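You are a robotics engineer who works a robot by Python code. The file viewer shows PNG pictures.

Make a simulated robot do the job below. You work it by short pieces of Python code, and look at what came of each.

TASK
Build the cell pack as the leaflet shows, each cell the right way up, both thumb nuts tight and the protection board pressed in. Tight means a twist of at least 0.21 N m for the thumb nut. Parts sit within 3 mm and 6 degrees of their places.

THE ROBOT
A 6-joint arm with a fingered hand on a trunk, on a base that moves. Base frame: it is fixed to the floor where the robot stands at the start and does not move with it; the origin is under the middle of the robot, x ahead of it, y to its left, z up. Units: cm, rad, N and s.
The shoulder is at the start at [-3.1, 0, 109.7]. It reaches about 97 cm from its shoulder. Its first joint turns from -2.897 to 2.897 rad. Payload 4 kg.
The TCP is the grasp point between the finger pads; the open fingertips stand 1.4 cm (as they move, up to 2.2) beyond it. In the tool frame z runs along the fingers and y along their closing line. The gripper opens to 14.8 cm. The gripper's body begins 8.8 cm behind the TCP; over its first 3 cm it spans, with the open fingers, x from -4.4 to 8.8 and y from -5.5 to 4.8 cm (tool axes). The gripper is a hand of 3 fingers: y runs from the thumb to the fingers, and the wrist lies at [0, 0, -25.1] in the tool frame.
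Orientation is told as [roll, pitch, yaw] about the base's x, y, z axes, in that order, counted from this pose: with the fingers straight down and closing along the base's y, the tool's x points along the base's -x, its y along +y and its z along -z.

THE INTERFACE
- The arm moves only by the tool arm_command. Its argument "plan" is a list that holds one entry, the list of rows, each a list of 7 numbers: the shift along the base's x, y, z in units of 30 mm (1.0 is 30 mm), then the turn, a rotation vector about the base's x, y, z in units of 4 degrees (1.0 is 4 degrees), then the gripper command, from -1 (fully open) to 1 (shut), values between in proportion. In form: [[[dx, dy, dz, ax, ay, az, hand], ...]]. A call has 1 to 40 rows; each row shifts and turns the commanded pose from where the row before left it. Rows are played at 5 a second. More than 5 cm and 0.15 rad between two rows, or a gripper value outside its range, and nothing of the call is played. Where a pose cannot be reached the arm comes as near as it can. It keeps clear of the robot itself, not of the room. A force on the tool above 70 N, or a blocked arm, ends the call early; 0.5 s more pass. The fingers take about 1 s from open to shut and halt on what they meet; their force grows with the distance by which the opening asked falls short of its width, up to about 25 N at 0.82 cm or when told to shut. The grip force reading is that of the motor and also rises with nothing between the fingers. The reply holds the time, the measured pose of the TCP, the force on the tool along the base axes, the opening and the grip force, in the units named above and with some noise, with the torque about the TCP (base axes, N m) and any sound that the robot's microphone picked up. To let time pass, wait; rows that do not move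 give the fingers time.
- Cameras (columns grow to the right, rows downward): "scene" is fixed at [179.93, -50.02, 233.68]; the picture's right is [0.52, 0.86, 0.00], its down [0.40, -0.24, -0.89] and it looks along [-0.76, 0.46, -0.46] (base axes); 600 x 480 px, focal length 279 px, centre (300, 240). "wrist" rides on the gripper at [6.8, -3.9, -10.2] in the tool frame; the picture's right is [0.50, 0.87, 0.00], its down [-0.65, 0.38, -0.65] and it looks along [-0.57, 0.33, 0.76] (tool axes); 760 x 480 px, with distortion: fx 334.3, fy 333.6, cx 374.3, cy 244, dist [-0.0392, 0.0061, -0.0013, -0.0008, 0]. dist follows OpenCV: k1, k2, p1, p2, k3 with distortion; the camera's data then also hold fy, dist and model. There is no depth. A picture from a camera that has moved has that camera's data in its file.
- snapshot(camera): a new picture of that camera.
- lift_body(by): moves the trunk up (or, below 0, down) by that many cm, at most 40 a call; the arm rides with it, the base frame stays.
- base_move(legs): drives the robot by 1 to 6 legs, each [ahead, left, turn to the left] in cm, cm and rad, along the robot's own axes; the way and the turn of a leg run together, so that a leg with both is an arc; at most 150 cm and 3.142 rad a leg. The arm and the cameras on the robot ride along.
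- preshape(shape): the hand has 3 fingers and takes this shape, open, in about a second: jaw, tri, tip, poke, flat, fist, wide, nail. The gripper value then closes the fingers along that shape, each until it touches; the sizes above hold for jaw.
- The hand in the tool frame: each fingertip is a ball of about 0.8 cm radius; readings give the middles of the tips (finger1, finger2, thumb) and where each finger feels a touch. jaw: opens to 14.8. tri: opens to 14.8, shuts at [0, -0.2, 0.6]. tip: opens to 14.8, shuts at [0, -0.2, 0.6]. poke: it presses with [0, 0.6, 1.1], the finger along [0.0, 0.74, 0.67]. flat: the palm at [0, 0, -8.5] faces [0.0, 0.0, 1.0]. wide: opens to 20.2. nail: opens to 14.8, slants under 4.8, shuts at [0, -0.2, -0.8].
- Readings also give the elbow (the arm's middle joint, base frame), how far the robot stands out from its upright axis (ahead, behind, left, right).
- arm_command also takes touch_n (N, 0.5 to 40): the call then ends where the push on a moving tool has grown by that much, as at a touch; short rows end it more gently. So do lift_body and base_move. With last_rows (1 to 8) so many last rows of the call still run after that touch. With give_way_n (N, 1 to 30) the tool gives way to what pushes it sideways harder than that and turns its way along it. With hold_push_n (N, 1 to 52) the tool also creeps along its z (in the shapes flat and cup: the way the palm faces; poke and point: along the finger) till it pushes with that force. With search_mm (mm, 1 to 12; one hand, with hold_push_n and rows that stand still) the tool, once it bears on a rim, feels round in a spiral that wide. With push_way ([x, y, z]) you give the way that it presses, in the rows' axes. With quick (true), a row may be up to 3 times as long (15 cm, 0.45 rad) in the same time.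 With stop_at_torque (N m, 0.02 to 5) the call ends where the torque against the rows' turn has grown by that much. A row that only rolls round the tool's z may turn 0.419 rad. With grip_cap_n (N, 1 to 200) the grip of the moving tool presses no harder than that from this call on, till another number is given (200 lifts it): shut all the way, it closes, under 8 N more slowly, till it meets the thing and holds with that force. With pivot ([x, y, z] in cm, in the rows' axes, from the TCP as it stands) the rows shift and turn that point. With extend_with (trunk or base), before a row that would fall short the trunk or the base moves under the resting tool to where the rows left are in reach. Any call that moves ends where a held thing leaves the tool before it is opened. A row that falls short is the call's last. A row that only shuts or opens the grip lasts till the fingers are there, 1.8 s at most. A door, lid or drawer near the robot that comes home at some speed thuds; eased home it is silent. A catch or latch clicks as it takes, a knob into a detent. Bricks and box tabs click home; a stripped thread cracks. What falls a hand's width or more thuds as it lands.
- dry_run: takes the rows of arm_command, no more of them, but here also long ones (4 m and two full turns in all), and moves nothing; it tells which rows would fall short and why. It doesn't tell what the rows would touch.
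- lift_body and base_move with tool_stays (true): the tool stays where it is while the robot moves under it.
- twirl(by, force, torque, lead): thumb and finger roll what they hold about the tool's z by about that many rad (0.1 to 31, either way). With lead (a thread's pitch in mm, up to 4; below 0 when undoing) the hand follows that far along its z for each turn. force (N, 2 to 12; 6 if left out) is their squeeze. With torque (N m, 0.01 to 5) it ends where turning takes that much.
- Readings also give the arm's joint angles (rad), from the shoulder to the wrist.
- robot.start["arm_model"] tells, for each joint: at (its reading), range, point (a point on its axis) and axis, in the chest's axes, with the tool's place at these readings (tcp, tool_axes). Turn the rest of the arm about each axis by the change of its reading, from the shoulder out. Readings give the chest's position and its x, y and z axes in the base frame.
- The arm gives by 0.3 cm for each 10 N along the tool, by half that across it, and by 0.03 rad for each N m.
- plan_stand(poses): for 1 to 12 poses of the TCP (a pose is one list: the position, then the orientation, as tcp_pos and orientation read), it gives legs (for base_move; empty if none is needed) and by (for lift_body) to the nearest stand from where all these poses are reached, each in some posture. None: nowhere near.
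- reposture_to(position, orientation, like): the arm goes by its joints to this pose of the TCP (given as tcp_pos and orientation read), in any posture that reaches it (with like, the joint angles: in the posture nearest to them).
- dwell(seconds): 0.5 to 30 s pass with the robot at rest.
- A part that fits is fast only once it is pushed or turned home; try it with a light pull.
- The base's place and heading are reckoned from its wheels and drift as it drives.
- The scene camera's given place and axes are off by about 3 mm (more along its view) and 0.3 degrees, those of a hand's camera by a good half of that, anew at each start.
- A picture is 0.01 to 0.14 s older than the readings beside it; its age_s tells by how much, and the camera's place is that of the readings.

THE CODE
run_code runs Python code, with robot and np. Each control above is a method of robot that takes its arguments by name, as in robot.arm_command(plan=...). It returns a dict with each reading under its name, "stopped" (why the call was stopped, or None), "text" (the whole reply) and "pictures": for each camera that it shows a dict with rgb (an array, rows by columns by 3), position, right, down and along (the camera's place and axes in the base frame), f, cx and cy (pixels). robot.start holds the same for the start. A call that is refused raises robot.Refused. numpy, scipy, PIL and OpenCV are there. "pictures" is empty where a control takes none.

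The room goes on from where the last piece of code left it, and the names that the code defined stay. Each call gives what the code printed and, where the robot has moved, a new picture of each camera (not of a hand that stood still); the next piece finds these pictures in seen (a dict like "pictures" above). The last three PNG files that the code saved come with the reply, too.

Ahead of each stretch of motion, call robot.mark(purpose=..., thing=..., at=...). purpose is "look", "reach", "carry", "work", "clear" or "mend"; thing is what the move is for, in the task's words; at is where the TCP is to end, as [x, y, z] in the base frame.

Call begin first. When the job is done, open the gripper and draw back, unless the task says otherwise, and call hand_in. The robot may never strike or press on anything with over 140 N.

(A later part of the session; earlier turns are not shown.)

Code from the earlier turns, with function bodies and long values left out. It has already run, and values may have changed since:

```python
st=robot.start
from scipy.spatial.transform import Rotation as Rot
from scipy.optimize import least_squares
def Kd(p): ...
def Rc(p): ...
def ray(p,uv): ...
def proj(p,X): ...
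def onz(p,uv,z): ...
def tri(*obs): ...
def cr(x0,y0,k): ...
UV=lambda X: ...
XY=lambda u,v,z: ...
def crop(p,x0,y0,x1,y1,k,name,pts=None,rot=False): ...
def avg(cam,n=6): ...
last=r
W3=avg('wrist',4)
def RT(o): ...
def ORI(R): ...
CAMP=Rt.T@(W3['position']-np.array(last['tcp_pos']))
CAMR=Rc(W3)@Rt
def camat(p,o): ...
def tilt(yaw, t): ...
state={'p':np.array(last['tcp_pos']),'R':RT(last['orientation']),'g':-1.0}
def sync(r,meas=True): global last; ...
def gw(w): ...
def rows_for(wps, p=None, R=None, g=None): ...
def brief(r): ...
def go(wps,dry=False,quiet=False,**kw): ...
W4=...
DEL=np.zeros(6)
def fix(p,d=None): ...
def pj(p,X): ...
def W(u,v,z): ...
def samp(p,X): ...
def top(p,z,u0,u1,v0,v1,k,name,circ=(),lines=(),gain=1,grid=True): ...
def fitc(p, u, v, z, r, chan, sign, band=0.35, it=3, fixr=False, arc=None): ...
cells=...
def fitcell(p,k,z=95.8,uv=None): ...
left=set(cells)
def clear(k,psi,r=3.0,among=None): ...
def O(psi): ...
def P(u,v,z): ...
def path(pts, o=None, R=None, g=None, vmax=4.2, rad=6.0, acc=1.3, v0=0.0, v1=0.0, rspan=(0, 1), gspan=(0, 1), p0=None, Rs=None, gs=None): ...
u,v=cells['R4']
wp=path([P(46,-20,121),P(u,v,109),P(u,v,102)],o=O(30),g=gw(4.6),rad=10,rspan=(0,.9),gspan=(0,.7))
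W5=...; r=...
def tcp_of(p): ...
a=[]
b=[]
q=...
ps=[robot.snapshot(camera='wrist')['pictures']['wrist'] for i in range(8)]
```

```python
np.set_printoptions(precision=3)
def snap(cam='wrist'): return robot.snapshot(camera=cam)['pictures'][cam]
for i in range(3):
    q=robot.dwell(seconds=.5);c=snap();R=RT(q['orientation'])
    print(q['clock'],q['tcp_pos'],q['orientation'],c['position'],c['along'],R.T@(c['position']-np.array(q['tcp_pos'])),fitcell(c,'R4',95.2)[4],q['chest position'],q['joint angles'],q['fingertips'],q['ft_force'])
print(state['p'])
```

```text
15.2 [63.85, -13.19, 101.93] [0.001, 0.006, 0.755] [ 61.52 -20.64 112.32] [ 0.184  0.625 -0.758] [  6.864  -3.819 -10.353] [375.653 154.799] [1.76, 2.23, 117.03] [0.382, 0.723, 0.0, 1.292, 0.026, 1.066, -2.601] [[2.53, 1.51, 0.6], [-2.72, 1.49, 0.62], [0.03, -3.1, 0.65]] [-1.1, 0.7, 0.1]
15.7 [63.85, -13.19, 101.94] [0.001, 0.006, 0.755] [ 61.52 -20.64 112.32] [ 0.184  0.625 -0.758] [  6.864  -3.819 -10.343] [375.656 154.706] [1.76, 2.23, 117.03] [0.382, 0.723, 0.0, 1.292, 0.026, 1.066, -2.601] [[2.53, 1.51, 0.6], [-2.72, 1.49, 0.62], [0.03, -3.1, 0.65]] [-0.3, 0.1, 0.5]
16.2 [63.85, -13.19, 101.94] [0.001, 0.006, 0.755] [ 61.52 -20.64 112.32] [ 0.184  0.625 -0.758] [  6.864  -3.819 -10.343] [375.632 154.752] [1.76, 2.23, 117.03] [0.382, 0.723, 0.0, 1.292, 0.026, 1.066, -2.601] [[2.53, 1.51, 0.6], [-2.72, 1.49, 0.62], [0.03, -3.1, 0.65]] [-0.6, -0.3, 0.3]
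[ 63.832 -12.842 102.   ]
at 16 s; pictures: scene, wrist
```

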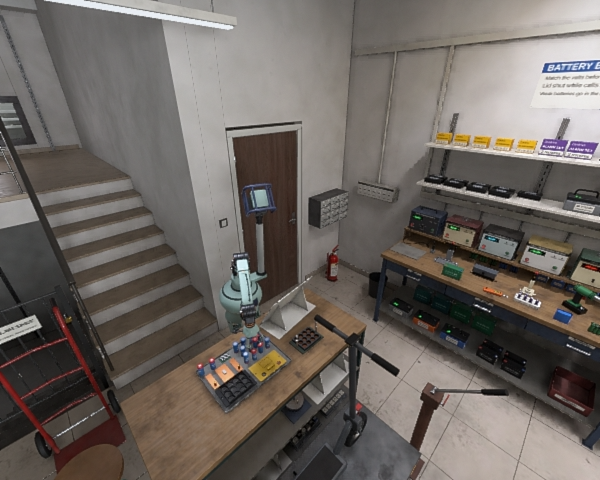

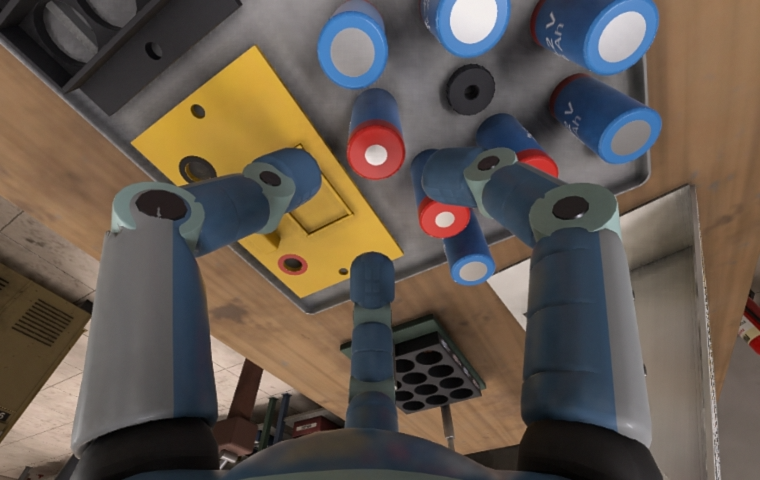

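```python
W5=snap();sync(q,False)
OBS={}  # (view,name)->pixel
V={'3':W3,'4':W4,'5':W5}
def addcell(vn,k,z=95.2,uv=None):
    f=fitcell(V[vn],k,z,uv);OBS[vn,k]=f[4];print(vn,k,np.array(f[:4]))
for k in cells:
    if k!='R6': addcell('3',k)
for k in ('B3','B5'): addcell('4',k)
for k in ('B1','B2','B3','B6','R3','R4'): addcell('5',k)
for vn in '35':
    for nm,(u,v,rr,ch,sg) in {'cr':(73.4,-18.9,1.42,(0,1,0),-1),'ck':(73.4,-30.4,1.42,(1,1,0),-1),'hl':(69.6,-15.6,.48,(1,1,0),-1),'hr':(69.6,-33.7,.48,(1,1,0),-1)}.items():
        f=fitc(V[vn],u,v,88.9,rr,ch,sg,band=.4,it=4,arc=(-190,30) if (vn,nm)==('5','ck') else None);OBS[vn,nm]=f[4];print(vn,nm,np.array(f[:4]))
def BA(keys=None,sp=.17,sr=.003,vp=.03,vr=.0006,show=True):
    ob={k:v for k,v in OBS.items() if keys is None or k[0] in keys}
    names=sorted({n for _,n in ob if sum(1 for a,b in ob if b==n)>1});vs=sorted({a for a,_ in ob})
    X0=[tri(*[(fix(V[a]),ob[a,b]) for a,b in ob if b==n])[0] for n in names]
    def res(x):
        d=x[:6];dv=x[6:6+6*len(vs)].reshape(-1,6);X=x[6+6*len(vs):].reshape(-1,3);out=[]
        cams={a:fix(V[a],d+dv[i]) for i,a in enumerate(vs)}
        for (a,b),uv in ob.items():
            if b in names: out+=list((pj(cams[a],X[names.index(b)])-uv)/.25)
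        out+=list(d[:3]/sp)+list(d[3:]/sr)+list((dv[:,:3]/vp).ravel())+list((dv[:,3:]/vr).ravel())
        return np.array(out)
    s=least_squares(res,np.r_[DEL,np.zeros(6*len(vs)),np.ravel(X0)],loss='soft_l1',x_scale=np.r_[[1,1,1,.02,.02,.02]*(1+len(vs)),np.ones(3*len(names))])
    X=s.x[6+6*len(vs):].reshape(-1,3);C=np.linalg.pinv(s.jac.T@s.jac)
    m=2*sum(1 for a,b in ob if b in names)
    print('DEL',s.x[:3],s.x[3:6]*1000,'sd',np.sqrt(np.diag(C))[:3],np.sqrt(np.diag(C))[3:6]*1000,'rms px',np.sqrt(np.mean(s.fun[:m]**2))*.25)
    if show:
        for i,a in enumerate(vs): print('view',a,s.x[6+6*i:9+6*i],s.x[9+6*i:12+6*i]*1000)
        for n,x in zip(names,X): print(n,UV(x))
    return s.x[:6],{n:UV(x) for n,x in zip(names,X)}
d,PT=BA()
```

```text
3 R1 [ 51.346 -16.95    0.614   0.01 ]
3 R2 [ 52.155 -21.357   0.611   0.011]
3 R3 [ 57.533 -21.364   0.632   0.01 ]
3 R4 [ 59.087 -27.352   0.615   0.011]
3 R5 [ 47.115 -48.877   0.616   0.009]
3 B1 [ 57.54  -15.991   1.019   0.012]
3 B2 [ 46.739 -21.361   1.01    0.008]
3 B3 [ 46.737 -26.763   1.005   0.012]
3 B4 [ 46.573 -32.423   1.006   0.015]
3 B5 [ 52.314 -30.774   0.999   0.009]
3 B6 [ 57.518 -32.198   0.991   0.012]
4 B3 [ 46.695 -26.777   1.009   0.007]
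4 B5 [ 52.241 -30.767   1.      0.009]
5 B1 [ 57.467 -15.723   1.014   0.006]
5 B2 [ 46.532 -21.158   1.014   0.004]
5 B3 [ 46.527 -26.619   1.013   0.002]
5 B6 [ 57.441 -32.093   1.011   0.002]
5 R3 [ 57.458 -21.181   0.616   0.004]
5 R4 [ 59.032 -27.206   0.613   0.003]
3 cr [ 73.599 -19.057   1.385   0.019]
3 ck [ 73.568 -30.505   1.379   0.019]
3 hl [ 69.869 -15.867   0.395   0.013]
3 hr [ 69.861 -33.74    0.45    0.009]
5 cr [ 73.292 -18.712   1.44    0.008]
5 ck [ 73.273 -30.39    1.435   0.004]
5 hl [ 69.532 -15.436   0.473   0.009]
5 hr [ 69.512 -33.678   0.489   0.005]
DEL [-0.061 -0.105 -0.087] [2.093 0.632 2.205] sd [0.138 0.173 0.177] [1.951 1.955 1.795] rms px 0.03717301092240346
view 3 [ 0.017  0.009 -0.001] [ 0.225 -0.411 -0.017]
view 4 [-0.008 -0.    -0.009] [-0.041  0.286  0.047]
view 5 [-0.009 -0.012  0.007] [-0.103  0.107  0.041]
B1 [ 57.451 -16.073  95.389]
B2 [ 46.652 -21.469  95.371]
B3 [ 46.655 -26.865  95.369]
B5 [ 52.218 -30.854  95.382]
B6 [ 57.449 -32.259  95.373]
R3 [ 57.455 -21.445  95.358]
R4 [ 59.02  -27.416  95.365]
ck [ 72.584 -30.671  89.878]
cr [ 72.637 -19.421  89.828]
hl [ 69.028 -16.256  89.791]
hr [ 69.007 -33.831  89.82 ]
at 16 s; pictures: none, as the robot has not moved
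```

```python
DEL=d.copy()
sync(last,True)
tgt=P(59.03,-27.38,95.3)
r=go(path([tgt],o=O(30),vmax=2.6,acc=1.1))
W6=snap();V['6']=W6
f=fitcell(W6,'R4',95.37);print(np.array(f[:4]))
R=RT(r['orientation']);print(R.T@(W6['position']-np.array(r['tcp_pos'])), 'cell in tool',R.T@(P(f[0],f[1],95.37)-np.array(r['tcp_pos'])))
crop(W6,230,100,530,340,4,'a.png')
```

```text
t 17.5 tcp [63.73, -12.65, 95.21] uv [ 59.033 -27.141  95.21 ] o [0.004, -0.002, 0.756] F [0.1, -0.2, -0.2] T [0.03, -0.02, 0.02] w 4.54 gf 0.0 stop None
  tips [[2.53, 1.51, 0.6], [-2.72, 1.49, 0.62], [0.03, -3.1, 0.65]] q [0.374, 0.805, 0.0, 1.346, 0.038, 0.93, -2.604] {}
[ 59.16  -27.344   0.606   0.002]
[  6.663  -3.869 -10.319] cell in tool [-0.01  -0.238 -0.161]
at 18 s; pictures: scene, wrist, a.png
```

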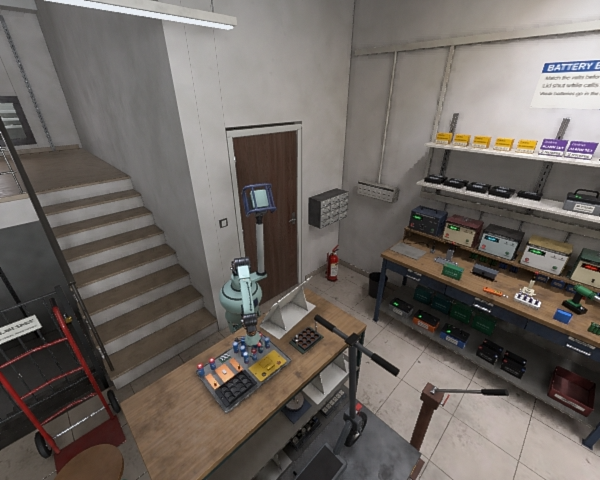

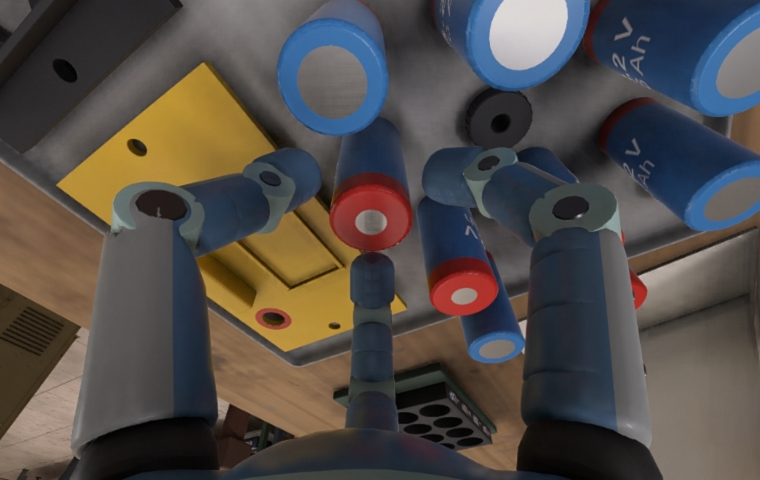

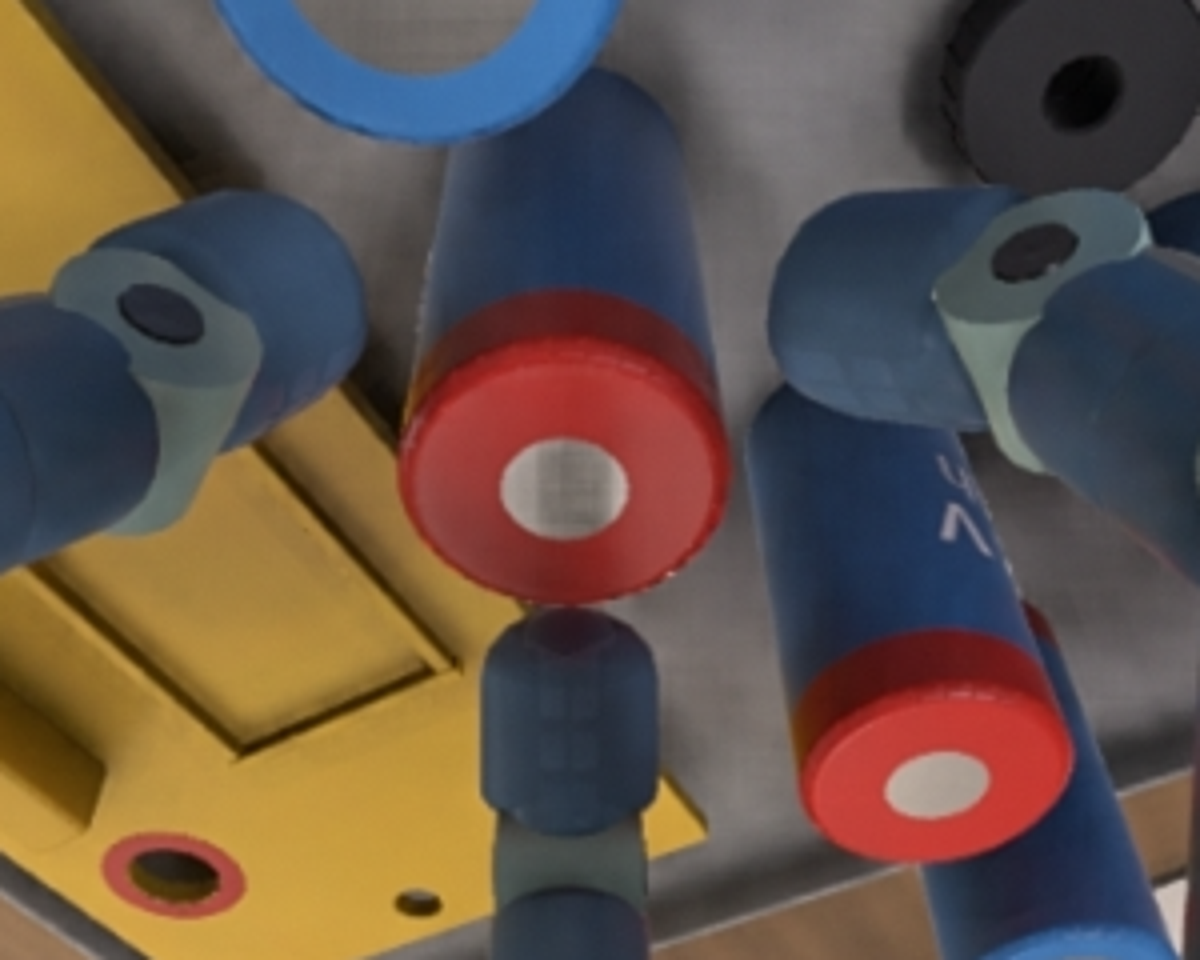

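```python
for k in ('B1','B6','R3','R4'): addcell('6',k,95.37,PT[k][:2])
for nm,(rr,ch,sg) in {'cr':(1.38,(0,1,0),-1),'hl':(.45,(1,1,0),-1),'hr':(.45,(1,1,0),-1)}.items():
    f=fitc(W6,*PT[nm][:2],PT[nm][2],rr,ch,sg,band=.35,it=4);OBS['6',nm]=f[4];print(nm,np.array(f[:4]))
d,PT=BA()
def ballpx(c,X,rad):
    v=X-c['position'];D=np.linalg.norm(v);v/=D;a=np.cross(v,[0,0,1.]);a/=np.linalg.norm(a);b=np.cross(v,a);t=np.linspace(0,2*np.pi,40)[:,None]
    return pj(c,X+rad/np.sqrt(1-(rad/D)**2)*(np.cos(t)*a+np.sin(t)*b))
R=RT(r['orientation']);pts=[]
for tip in r['fingertips']: pts+=list(ballpx(fix(W6,d),np.array(r['tcp_pos'])+R@tip,.8))
crop(W6,230,100,530,340,4,'a.png',pts)
```

```text
6 B1 [ 57.593 -15.97    1.002   0.005]
6 B6 [ 57.595 -32.176   0.998   0.002]
6 R3 [ 57.593 -21.38    0.606   0.003]
6 R4 [ 59.16  -27.344   0.606   0.002]
cr [ 72.746 -19.351   1.392   0.009]
hl [ 69.147 -16.189   0.461   0.008]
hr [ 69.12  -33.738   0.469   0.004]
DEL [-0.003 -0.108 -0.109] [2.854 0.524 2.099] sd [0.131 0.179 0.189] [1.907 1.866 1.78 ] rms px 0.04760169376436799
view 3 [0.011 0.006 0.   ] [ 0.099 -0.376 -0.016]
view 4 [-0.004 -0.002 -0.005] [-0.043  0.136  0.002]
view 5 [-0.063  0.025  0.056] [0.111 0.096 0.106]
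view 6 [ 0.028 -0.059 -0.043] [-0.083  0.114 -0.022]
B1 [ 57.479 -15.995  95.387]
B2 [ 46.666 -21.398  95.36 ]
B3 [ 46.672 -26.805  95.359]
B5 [ 52.234 -30.794  95.379]
B6 [ 57.479 -32.204  95.374]
R3 [ 57.483 -21.378  95.36 ]
R4 [ 59.053 -27.355  95.357]
ck [ 72.618 -30.609  89.882]
cr [ 72.7   -19.326  89.796]
hl [ 69.076 -16.165  89.773]
hr [ 69.083 -33.765  89.748]
at 18 s; pictures: a.png
```

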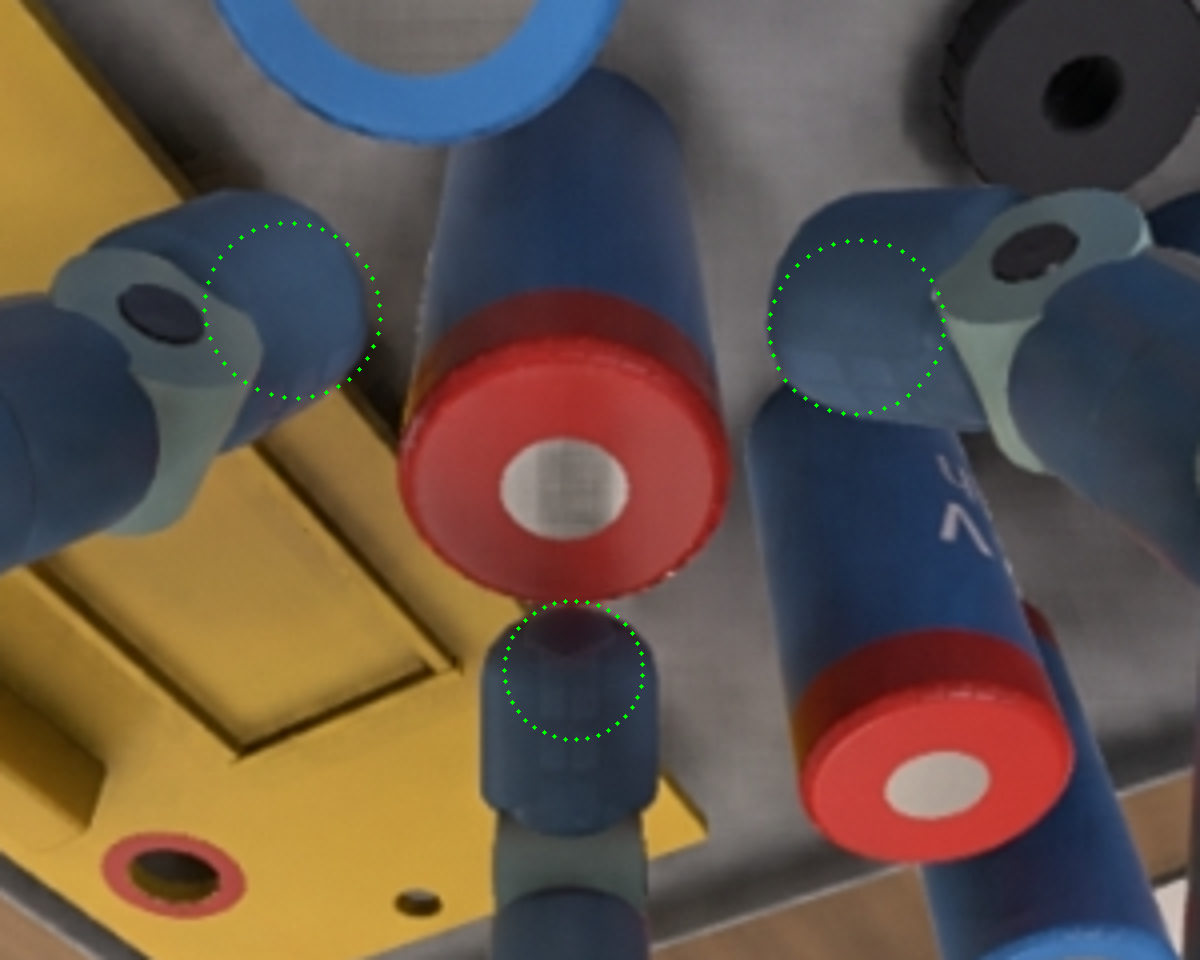

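```python
RD={'3':([34.08,-26.95,124.07],[-0.002,-0.005,0.121]),'4':([31.77,19.42,122.12],[-0.003,-0.002,-0.182]),'5':([63.85,-13.19,101.94],[0.001,0.006,0.755]),'6':([63.73,-12.65,95.21],[0.004,-0.002,0.756])}
Vraw=dict(V)
Ms=[Rc(Vraw[k])@RT(RD[k][1]) for k in RD];U,_,Vt=np.linalg.svd(np.mean(Ms,0));CAMR=U@Vt
CAMP=np.array([6.8,-3.9,-10.2])
for k,M in zip(RD,Ms): print(k,Rot.from_matrix(M.T@CAMR).as_rotvec()*1000,RT(RD[k][1]).T@(Vraw[k]['position']-np.array(RD[k][0]))-CAMP,Vraw[k]['position']-np.array(RD[k][0])-RT(RD[k][1])@CAMP)
def mk(raw,rd,mode):
    c=dict(raw)
    if mode=='cam': return c
    R=RT(rd[1])
    if mode=='hyb':
        U,_,Vt=np.linalg.svd(Rc(raw).T@CAMR);R=U@Vt
    c['position']=np.array(rd[0])+R@CAMP;c['right'],c['down'],c['along']=CAMR@R.T;return c
DEL=np.zeros(6)
for mode in ('cam','read','hyb'):
    V={k:mk(Vraw[k],RD[k],mode) for k in RD};print(mode);d,PT=BA()
```

```text
3 [0.186 0.798 1.863] [-0.091 -0.013  0.094] [ 0.093 -0.002 -0.094]
4 [ 3.764  1.31  -0.477] [-0.112 -0.121  0.019] [ 0.088 -0.139 -0.018]
5 [-1.634 -1.681 -0.824] [ 0.064  0.081 -0.143] [-0.102  0.016  0.143]
6 [-2.317 -0.428 -0.561] [-0.137  0.031 -0.119] [0.079 0.116 0.119]
cam
DEL [-0.003 -0.108 -0.109] [2.854 0.524 2.099] sd [0.131 0.179 0.189] [1.907 1.866 1.78 ] rms px 0.04760170672594952
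view 3 [0.011 0.006 0.   ] [ 0.099 -0.376 -0.016]
view 4 [-0.004 -0.002 -0.005] [-0.043  0.136  0.002]
view 5 [-0.063  0.025  0.056] [0.111 0.096 0.106]
view 6 [ 0.028 -0.059 -0.043] [-0.083  0.114 -0.022]
B1 [ 57.479 -15.995  95.387]
B2 [ 46.666 -21.398  95.36 ]
B3 [ 46.672 -26.805  95.359]
B5 [ 52.234 -30.794  95.379]
B6 [ 57.479 -32.204  95.374]
R3 [ 57.483 -21.378  95.36 ]
R4 [ 59.053 -27.355  95.357]
ck [ 72.618 -30.609  89.882]
cr [ 72.7   -19.326  89.796]
hl [ 69.076 -16.165  89.773]
hr [ 69.083 -33.765  89.748]
read
DEL [-0.073 -0.007 -0.01 ] [-0.768  1.982  2.302] sd [0.14  0.143 0.15 ] [1.556 1.948 1.741] rms px 0.050761349831637485
view 3 [ 0.005 -0.005  0.003] [-0.227  0.047 -0.158]
view 4 [-0.004  0.003 -0.004] [0.03  0.124 0.074]
view 5 [ 0.02   0.02  -0.001] [ 0.351 -0.233  0.223]
view 6 [-0.025 -0.017  0.002] [-0.155  0.117 -0.057]
B1 [ 57.62  -15.979  95.111]
B2 [ 46.772 -21.398  95.139]
B3 [ 46.773 -26.82   95.172]
B5 [ 52.36  -30.845  95.174]
B6 [ 57.596 -32.244  95.196]
R3 [ 57.614 -21.39   95.124]
R4 [ 59.178 -27.387  95.159]
ck [ 72.794 -30.69   89.637]
cr [ 72.885 -19.372  89.51 ]
hl [ 69.267 -16.179  89.453]
hr [ 69.192 -33.86   89.604]
hyb
DEL [-0.039  0.004  0.001] [-0.558  0.388  0.82 ] sd [0.125 0.141 0.148] [1.488 1.736 1.607] rms px 0.03412588561635475
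view 3 [ 0.003 -0.003  0.002] [-0.088 -0.127  0.015]
view 4 [-0.003  0.003 -0.003] [0.034 0.089 0.066]
view 5 [ 0.012  0.015 -0.002] [ 0.076 -0.147 -0.009]
view 6 [-0.014 -0.013  0.003] [-0.044  0.206 -0.04 ]
B1 [ 57.567 -15.936  95.162]
B2 [ 46.721 -21.341  95.168]
B3 [ 46.722 -26.763  95.178]
B5 [ 52.301 -30.773  95.178]
B6 [ 57.557 -32.187  95.161]
R3 [ 57.566 -21.337  95.15 ]
R4 [ 59.136 -27.327  95.151]
ck [ 72.76  -30.607  89.582]
cr [ 72.812 -19.305  89.524]
hl [ 69.186 -16.125  89.496]
hr [ 69.172 -33.781  89.52 ]
at 18 s; pictures: none, as the robot has not moved
```

```python
DEL=d.copy()
def view(name=None,rd=None):
    rd=last if rd is None else rd
    c=mk(snap(),(rd['tcp_pos'],rd['orientation']),'hyb');c['tcp']=np.array(rd['tcp_pos']);c['Rt']=Rc(c).T@CAMR;c['tips']=np.array(rd['fingertips'])
    if name: V[name]=c
    return c
for k in cells:
    if k in PT: cells[k]=tuple(PT[k][:2])
    elif k!='R6': cells[k]=tuple(UV(onz(fix(V['3']),OBS['3',k],95.16))[:2])
cells['R6']=(cells['R5'][0]-1.1,cells['R5'][1]-6.75)
print({k:np.round(v,2) for k,v in cells.items()})
LOG=[]
_go=go
def go(wps,dry=False,**kw):
    r=_go(wps,dry=dry,**kw)
    if not dry:
        e=UV(r['tcp_pos'])-UV(state['p']);LOG.append((UV(state['p']),e,r['joint angles']));print('  err',e)
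    return r
p=state['p']+P(0,-0.0,-.2)+P(0.03,0,0)
r=go([dict(p=P(59.06,-27.46,95.15),n=1),dict(g=1.0,n=1),dict(n=2)],grip_cap_n=12)
c=view('7');print(r['text'])
print(np.array(fitcell(c,'R4',95.15)[:4]))
```

```text
{'R1': array([ 51.36, -16.91]), 'R2': array([ 52.17, -21.33]), 'R3': array([ 57.57, -21.34]), 'R4': array([ 59.14, -27.33]), 'R5': array([ 47.15, -48.95]), 'R6': array([ 46.05, -55.7 ]), 'B1': array([ 57.57, -15.94]), 'B2': array([ 46.72, -21.34]), 'B3': array([ 46.72, -26.76]), 'B4': array([ 46.59, -32.43]), 'B5': array([ 52.3 , -30.77]), 'B6': array([ 57.56, -32.19])}
t 19.2 tcp [63.88, -12.57, 95.14] uv [ 59.197 -27.099  95.14 ] o [0.004, -0.002, 0.756] F [-0.4, -0.4, -0.4] T [-0.01, 0.0, 0.0] w 2.88 gf 12.3 stop None
  tips [[1.8, 1.07, 0.48], [-1.92, 1.29, 0.52], [0.0, -1.93, 0.54]] q [0.377, 0.808, 0.0, 1.344, 0.038, 0.929, -2.606] {'touch': [[1.36, 0.93, 0.51], [-1.33, 0.91, 0.47], [-0.02, -1.42, 0.47]]}
  err [ 0.137  0.361 -0.01 ]
clock: 19.2
tcp_pos: [63.88, -12.57, 95.14]
orientation: [0.004, -0.002, 0.756]
ft_force: [-0.4, -0.4, -0.4]
mean force: [-0.08, -0.07, 0.12]
ft_torque: [-0.01, 0.0, 0.0]
width: 2.88
grip_force: 12.3
shape: jaw
fingertips: [[1.8, 1.07, 0.48], [-1.92, 1.29, 0.52], [0.0, -1.93, 0.54]]
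touch: [[1.36, 0.93, 0.51], [-1.33, 0.91, 0.47], [-0.02, -1.42, 0.47]]
joint angles: [0.377, 0.808, 0.0, 1.344, 0.038, 0.929, -2.606]
elbow: [35.07, -4.99, 138.19]
joints allow a turn about the tool's z of: [5.585, -0.349]
trunk travel left (down, up): [-31.6, 0.1]
robot x, y, heading: [5.32, 2.78, 0.115]
stands out: [61.8, 26.0, 34.9, 32.3]
chest position: [1.77, 2.23, 117.03]
chest axes: [[0.9906, 0.1181, -0.0694], [-0.1184, 0.993, 0.0], [0.0689, 0.0082, 0.9976]]
stops so far: 1
[ 59.306 -26.93    0.616   0.003]
at 19 s; pictures: scene, wrist
```

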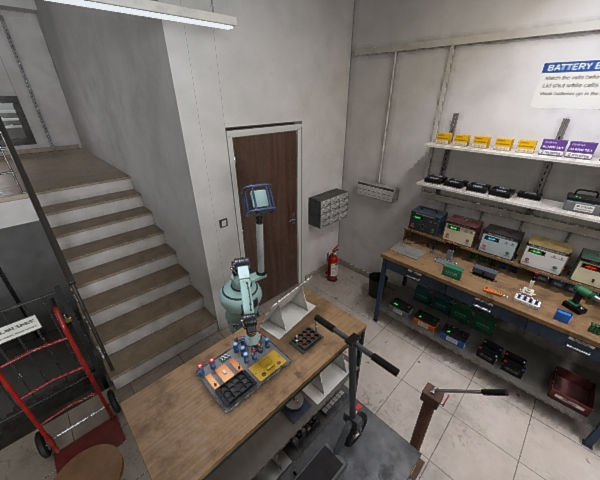

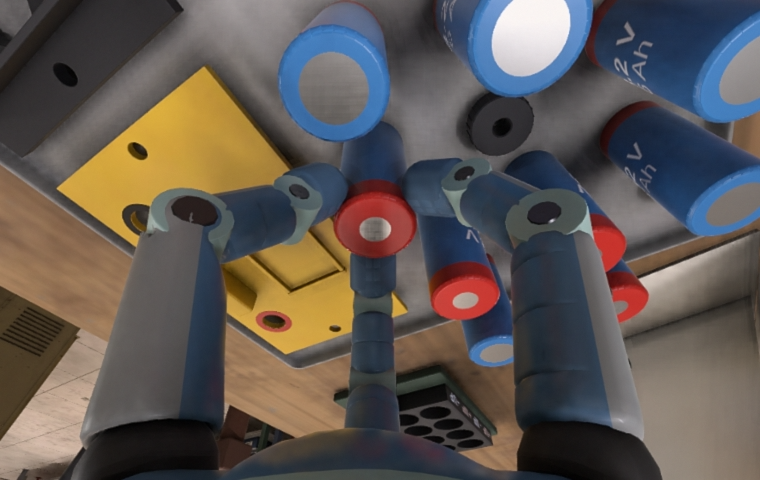

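```python
for k in ('B1','B6','R3','B5'):
    print(k,np.array(fitcell(c,k,95.16)[:4]),np.array(cells[k]),np.array(fitcell(V['6'],k,95.16)[:2]))
for nm,(rr,ch,sg) in {'cr':(1.38,(0,1,0),-1),'hl':(.45,(1,1,0),-1),'hr':(.45,(1,1,0),-1)}.items():
    f=fitc(c,*PT[nm][:2],PT[nm][2],rr,ch,sg,band=.35,it=4);print(nm,np.array(f[:4]),PT[nm])
def circ3(u,v,z,r,n=48):
    a=np.linspace(0,2*np.pi,n);return W(u+r*np.cos(a),v+r*np.sin(a),z)
pts=[]
for z in (95.1,88.9): pts+=list(pj(fix(c),circ3(59.14,-27.33,z,1.6)))
crop(c,300,100,450,280,6,'a.png',pts)
pts=[]
for z in (95.1,88.9): pts+=list(pj(fix(V['6']),circ3(59.14,-27.33,z,1.6)))
crop(V['6'],300,100,450,280,6,'b.png',pts)
top(V['3'],88.9,40,60,-40,-14,40,'c.png',circ=[(*cells[k],1.6) for k in cells])
```

```text
B1 [ 57.762 -15.547   1.01    0.019] [ 57.567 -15.936] [ 57.557 -15.893]
B6 [ 57.77  -31.977   1.014   0.002] [ 57.557 -32.187] [ 57.551 -32.169]
R3 [ 57.753 -21.029   0.615   0.005] [ 57.566 -21.337] [ 57.555 -21.316]
B5 [ 52.469 -30.557   1.011   0.004] [ 52.301 -30.773] [ 52.295 -30.749]
cr [ 73.112 -18.969   1.412   0.01 ] [ 72.812 -19.305  89.524]
hl [ 69.46  -15.771   0.467   0.006] [ 69.186 -16.125  89.496]
hr [ 69.457 -33.565   0.477   0.003] [ 69.172 -33.781  89.52 ]
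at 19 s; pictures: a.png, b.png, c.png
```

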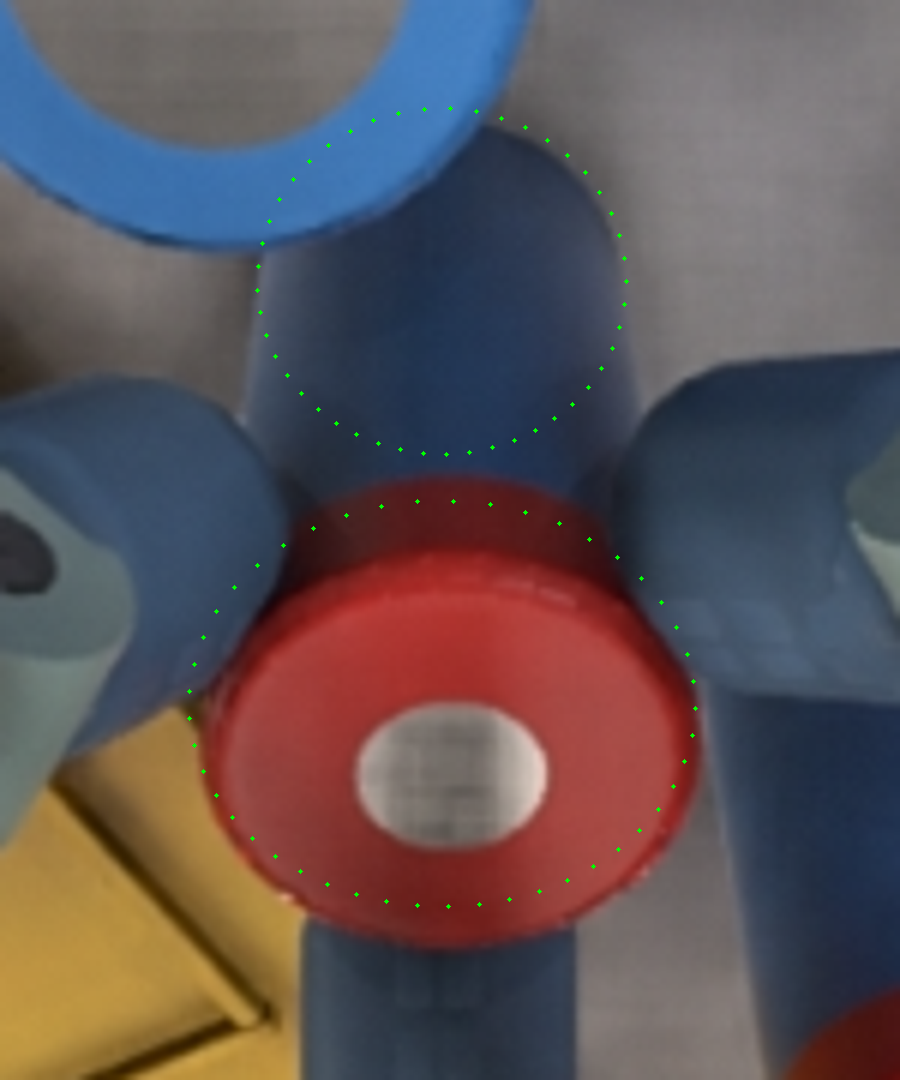

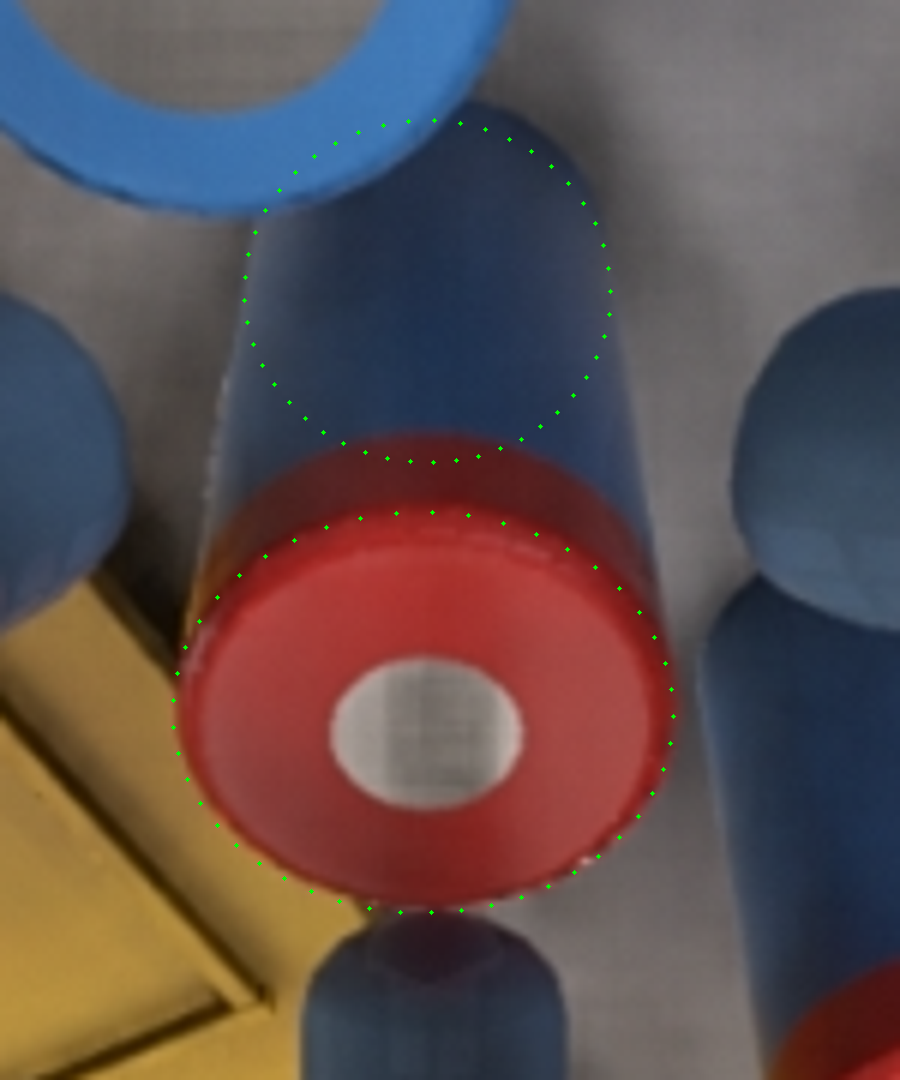

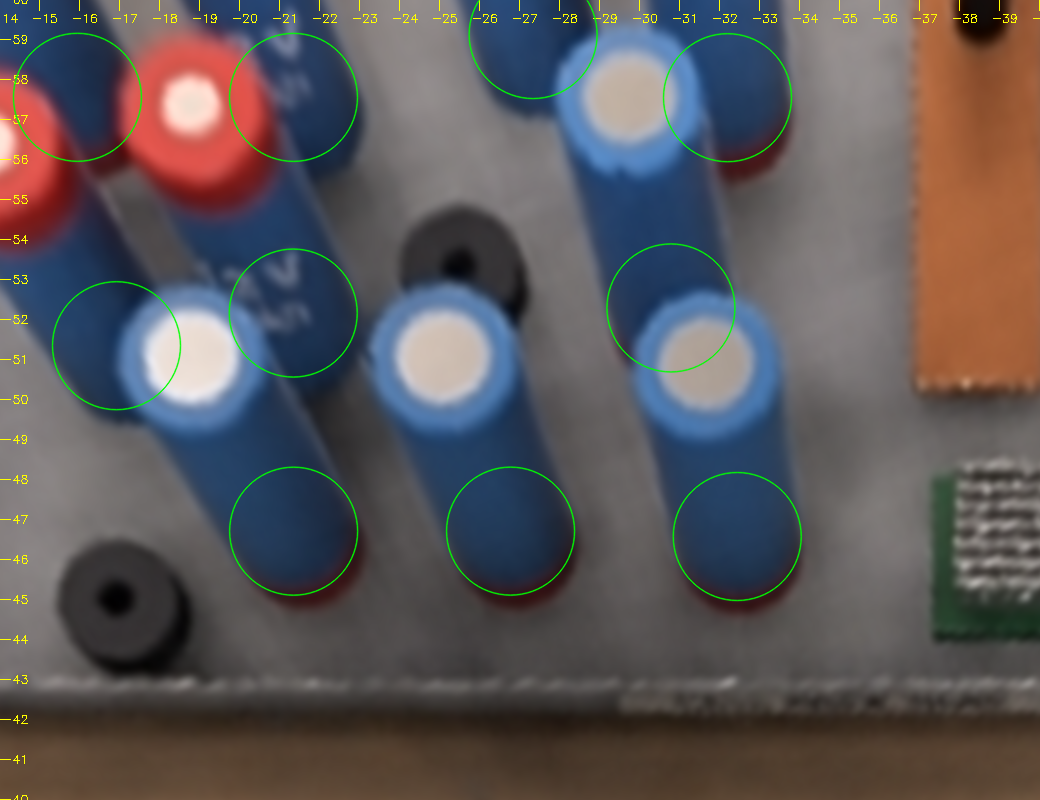

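```python
Vraw['7']=snap();RD['7']=(r['tcp_pos'],r['orientation'])
for k in ('B1','B6','R3','B5'):
    if k!='B1': addcell('7',k,95.16)
addcell('6','B5',95.16)
for nm,(rr,ch,sg) in {'cr':(1.38,(0,1,0),-1),'hl':(.45,(1,1,0),-1),'hr':(.45,(1,1,0),-1)}.items():
    OBS['7',nm]=fitc(c,PT[nm][0]+.27,PT[nm][1]+.3,PT[nm][2],rr,ch,sg,band=.35,it=4)[4]
def BA(keys=None,sp=.17,sr=.003,vp=.09,vr=.0015,show=True):
    global VF
    ob={k:v for k,v in OBS.items() if keys is None or k[0] in keys}
    names=sorted({n for _,n in ob if sum(1 for a,b in ob if b==n)>1});vs=sorted({a for a,_ in ob})
    X0=[tri(*[(fix(V[a]),ob[a,b]) for a,b in ob if b==n])[0] for n in names]
    def res(x):
        d=x[:6];dv=x[6:6+6*len(vs)].reshape(-1,6);X=x[6+6*len(vs):].reshape(-1,3);out=[]
        cams={a:fix(V[a],d+dv[i]) for i,a in enumerate(vs)}
        for (a,b),uv in ob.items():
            if b in names: out+=list((pj(cams[a],X[names.index(b)])-uv)/.12)
        out+=list(d[:3]/sp)+list(d[3:]/sr)+list((dv[:,:3]/vp).ravel())+list((dv[:,3:]/vr).ravel())
        zc=[X[i,2] for i,n in enumerate(names) if n[0] in 'RB'];out+=list((zc-np.mean(zc))/.02)
        return np.array(out)
    s=least_squares(res,np.r_[DEL,np.zeros(6*len(vs)),np.ravel(X0)],loss='soft_l1',x_scale=np.r_[[1,1,1,.02,.02,.02]*(1+len(vs)),np.ones(3*len(names))])
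    X=s.x[6+6*len(vs):].reshape(-1,3);C=np.linalg.pinv(s.jac.T@s.jac)
    m=2*sum(1 for a,b in ob if b in names)
    print('DEL',s.x[:3],s.x[3:6]*1000,'sd',np.sqrt(np.diag(C))[:3],np.sqrt(np.diag(C))[3:6]*1000,'rms px',np.sqrt(np.mean(s.fun[:m]**2))*.12)
    VF={a:fix(V[a],s.x[6+6*i:12+6*i]) for i,a in enumerate(vs)}
    if show:
        for n,x in zip(names,X): print(n,UV(x))
    return s.x[:6],{n:UV(x) for n,x in zip(names,X)}
def mk(raw,rd,mode=None):
    c=dict(raw);U,_,Vt=np.linalg.svd(Rc(raw).T@CAMR);Rcam=U@Vt;Rr=RT(rd[1])
    R=Rot.from_rotvec(.5*Rot.from_matrix(Rr@Rcam.T).as_rotvec()).as_matrix()@Rcam
    c['position']=.5*(np.array(rd[0])+R@CAMP+raw['position']);c['right'],c['down'],c['along']=CAMR@R.T;return c
V={k:mk(Vraw[k],RD[k]) for k in RD}
d,PT=BA()
for k in V:
    p_,R_=tcp_of(VF[k]);pc,Rc_=tcp_of(Vraw[k])
    print(k,'fit',UV(p_),ORI(R_)*1000,'| read-fit',UV(RD[k][0])-UV(p_),(np.array(RD[k][1])-ORI(R_))*1000,'| cam-fit',UV(pc)-UV(p_),(ORI(Rc_)-ORI(R_))*1000)
```

```text
7 B6 [ 57.77  -31.977   1.014   0.002]
7 R3 [ 57.753 -21.029   0.615   0.005]
7 B5 [ 52.469 -30.557   1.011   0.004]
6 B5 [ 52.295 -30.749   1.004   0.005]
DEL [ 0.02  -0.025 -0.025] [0.942 1.368 1.172] sd [0.136 0.154 0.159] [1.633 1.796 2.122] rms px 0.028915193761798894
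B1 [ 57.56  -15.925  95.275]
B2 [ 46.736 -21.323  95.271]
B3 [ 46.732 -26.729  95.276]
B5 [ 52.311 -30.731  95.281]
B6 [ 57.544 -32.143  95.274]
R3 [ 57.555 -21.319  95.268]
R4 [ 59.121 -27.295  95.27 ]
ck [ 72.753 -30.568  89.712]
cr [ 72.787 -19.29   89.679]
hl [ 69.169 -16.119  89.647]
hr [ 69.158 -33.74   89.656]
3 fit [ 26.93  -34.129 124.014] [ -1.492  -4.158 119.622] | read-fit [-0.062 -0.016  0.056] [-0.508 -0.842  1.378] | cam-fit [ 0.025 -0.054 -0.044] [-0.686 -0.047 -0.486]
4 fit [ 35.419  11.402 122.13 ] [  -5.193   -1.41  -181.187] | read-fit [-0.     0.087 -0.01 ] [ 2.193 -0.59  -0.813] | cam-fit [ 0.025 -0.094 -0.051] [-1.572  0.723 -0.342]
5 fit [ 59.048 -27.631 102.028] [  1.594   4.506 755.985] | read-fit [-0.024 -0.063 -0.088] [-0.594  1.494 -0.985] | cam-fit [-0.119  0.002  0.073] [ 1.044 -0.189 -0.164]
6 fit [ 59.088 -27.113  95.283] [  5.116  -2.644 756.288] | read-fit [-0.055 -0.028 -0.073] [-1.116  0.644 -0.288] | cam-fit [0.037 0.091 0.059] [1.2   0.213 0.27 ]
7 fit [ 59.064 -27.247  95.126] [  4.668  -2.55  756.407] | read-fit [0.133 0.148 0.014] [-0.668  0.55  -0.407] | cam-fit [ 0.017 -0.043  0.092] [ 1.23  -1.103  1.849]
at 19 s; pictures: none, as the robot has not moved
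```

```python
DEL=d.copy()
def view(name=None):
    raw=snap();c=mk(raw,(last['tcp_pos'],last['orientation']));c['tips']=np.array(last['fingertips'])
    if name: V[name]=c;Vraw[name]=raw
    return c
for k in cells:
    if k in PT: cells[k]=tuple(PT[k][:2])
    elif k!='R6': cells[k]=tuple(UV(onz(VF['3'],OBS['3',k],95.27))[:2])
cells['R6']=(cells['R5'][0]-1.1,cells['R5'][1]-6.75)
ZT=95.27
PK={(i,j):np.array([67.6+3.66*j,11.6-3.66*i]) for i in range(4) for j in range(3)}
for vn in '357':
    top(V[vn],91.0,62,80,-8,18,36,'p%s.png'%vn,circ=[(*PK[k],1.68) for k in PK],gain=1.8)
```

```text
at 19 s; pictures: p3.png, p5.png, p7.png
```

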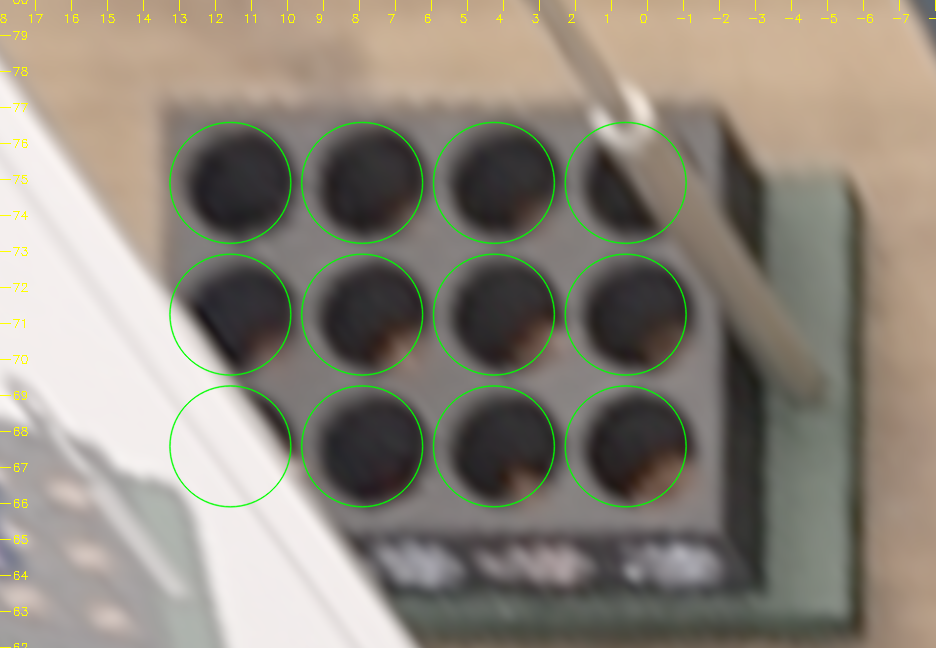

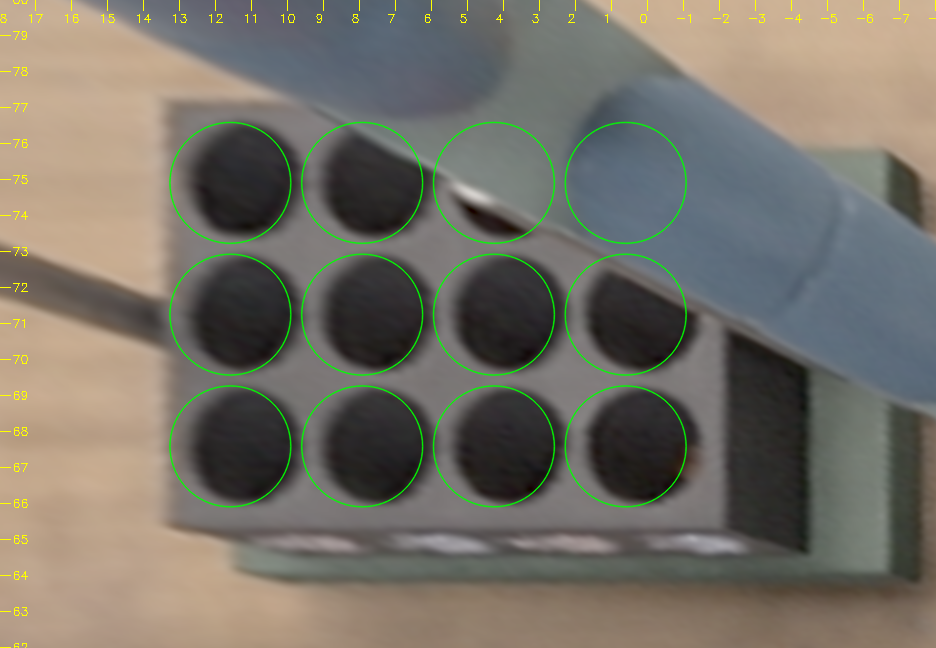

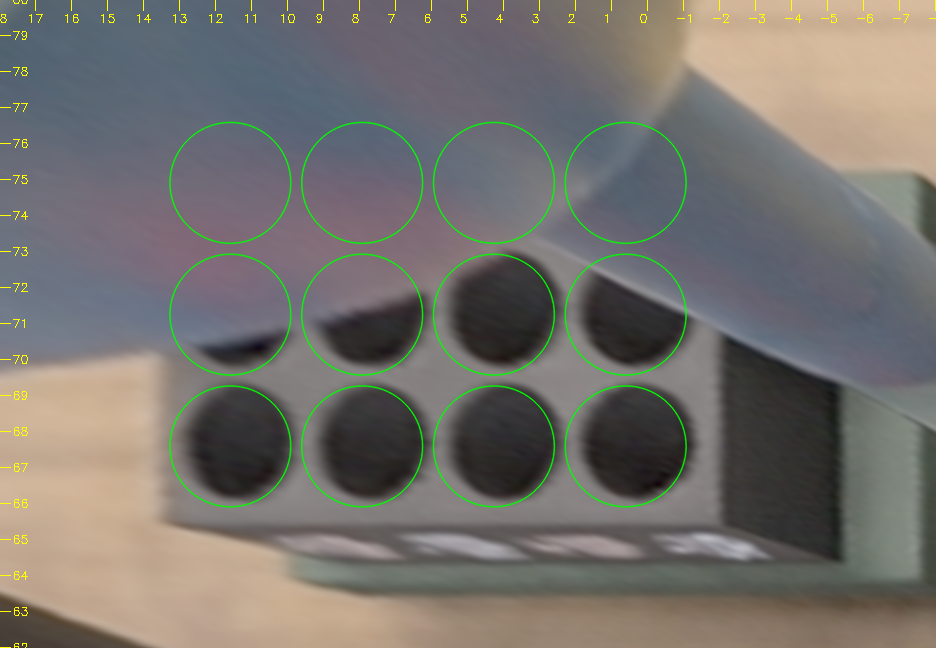

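```python
PK={(i,j):np.array([67.6+3.66*j,11.45-3.66*i]) for i in range(4) for j in range(3)}
u,v=PK[0,2];u0,v0=cells['R4'];left.discard('R4')
wp=path([P(u0,v0,105.5),P(66,-14,105.5),P(66.3,0,105.5),P(u,v,103.5),P(u,v,99.3)],o=O(30),rad=[2.5,6,5,3],vmax=4)
q=go(wp,dry=True)
if 'every row' in q['text']:
    robot.mark(purpose="carry",thing="cell, plus up",at=list(P(u,v,96.6)))
    r=go(wp)
    c=view('8')
    crop(c,230,20,530,300,4,'a.png')
    top(c,91.0,62,80,-8,18,45,'b.png',circ=[(*PK[k],1.68) for k in PK],gain=1.5)
```

```text
17 every row is in reach
t 23.1 tcp [70.35, 28.76, 99.3] uv [75.113 11.589 99.3  ] o [0.002, -0.003, 0.765] F [-1.2, -1.1, -1.4] T [-0.03, 0.03, 0.0] w 2.85 gf 12.1 stop None
  tips [[1.8, 1.07, 0.48], [-1.89, 1.07, 0.52], [0.0, -1.93, 0.54]] q [-0.264, 1.105, 0.0, 0.609, -0.016, 1.358, -1.95] {'touch': [[1.29, 0.85, 0.49], [-1.48, 0.82, 0.51], [0.02, -1.46, 0.51]]}
  err [0.193 0.139 0.   ]
at 23 s; pictures: scene, wrist, a.png, b.png
```

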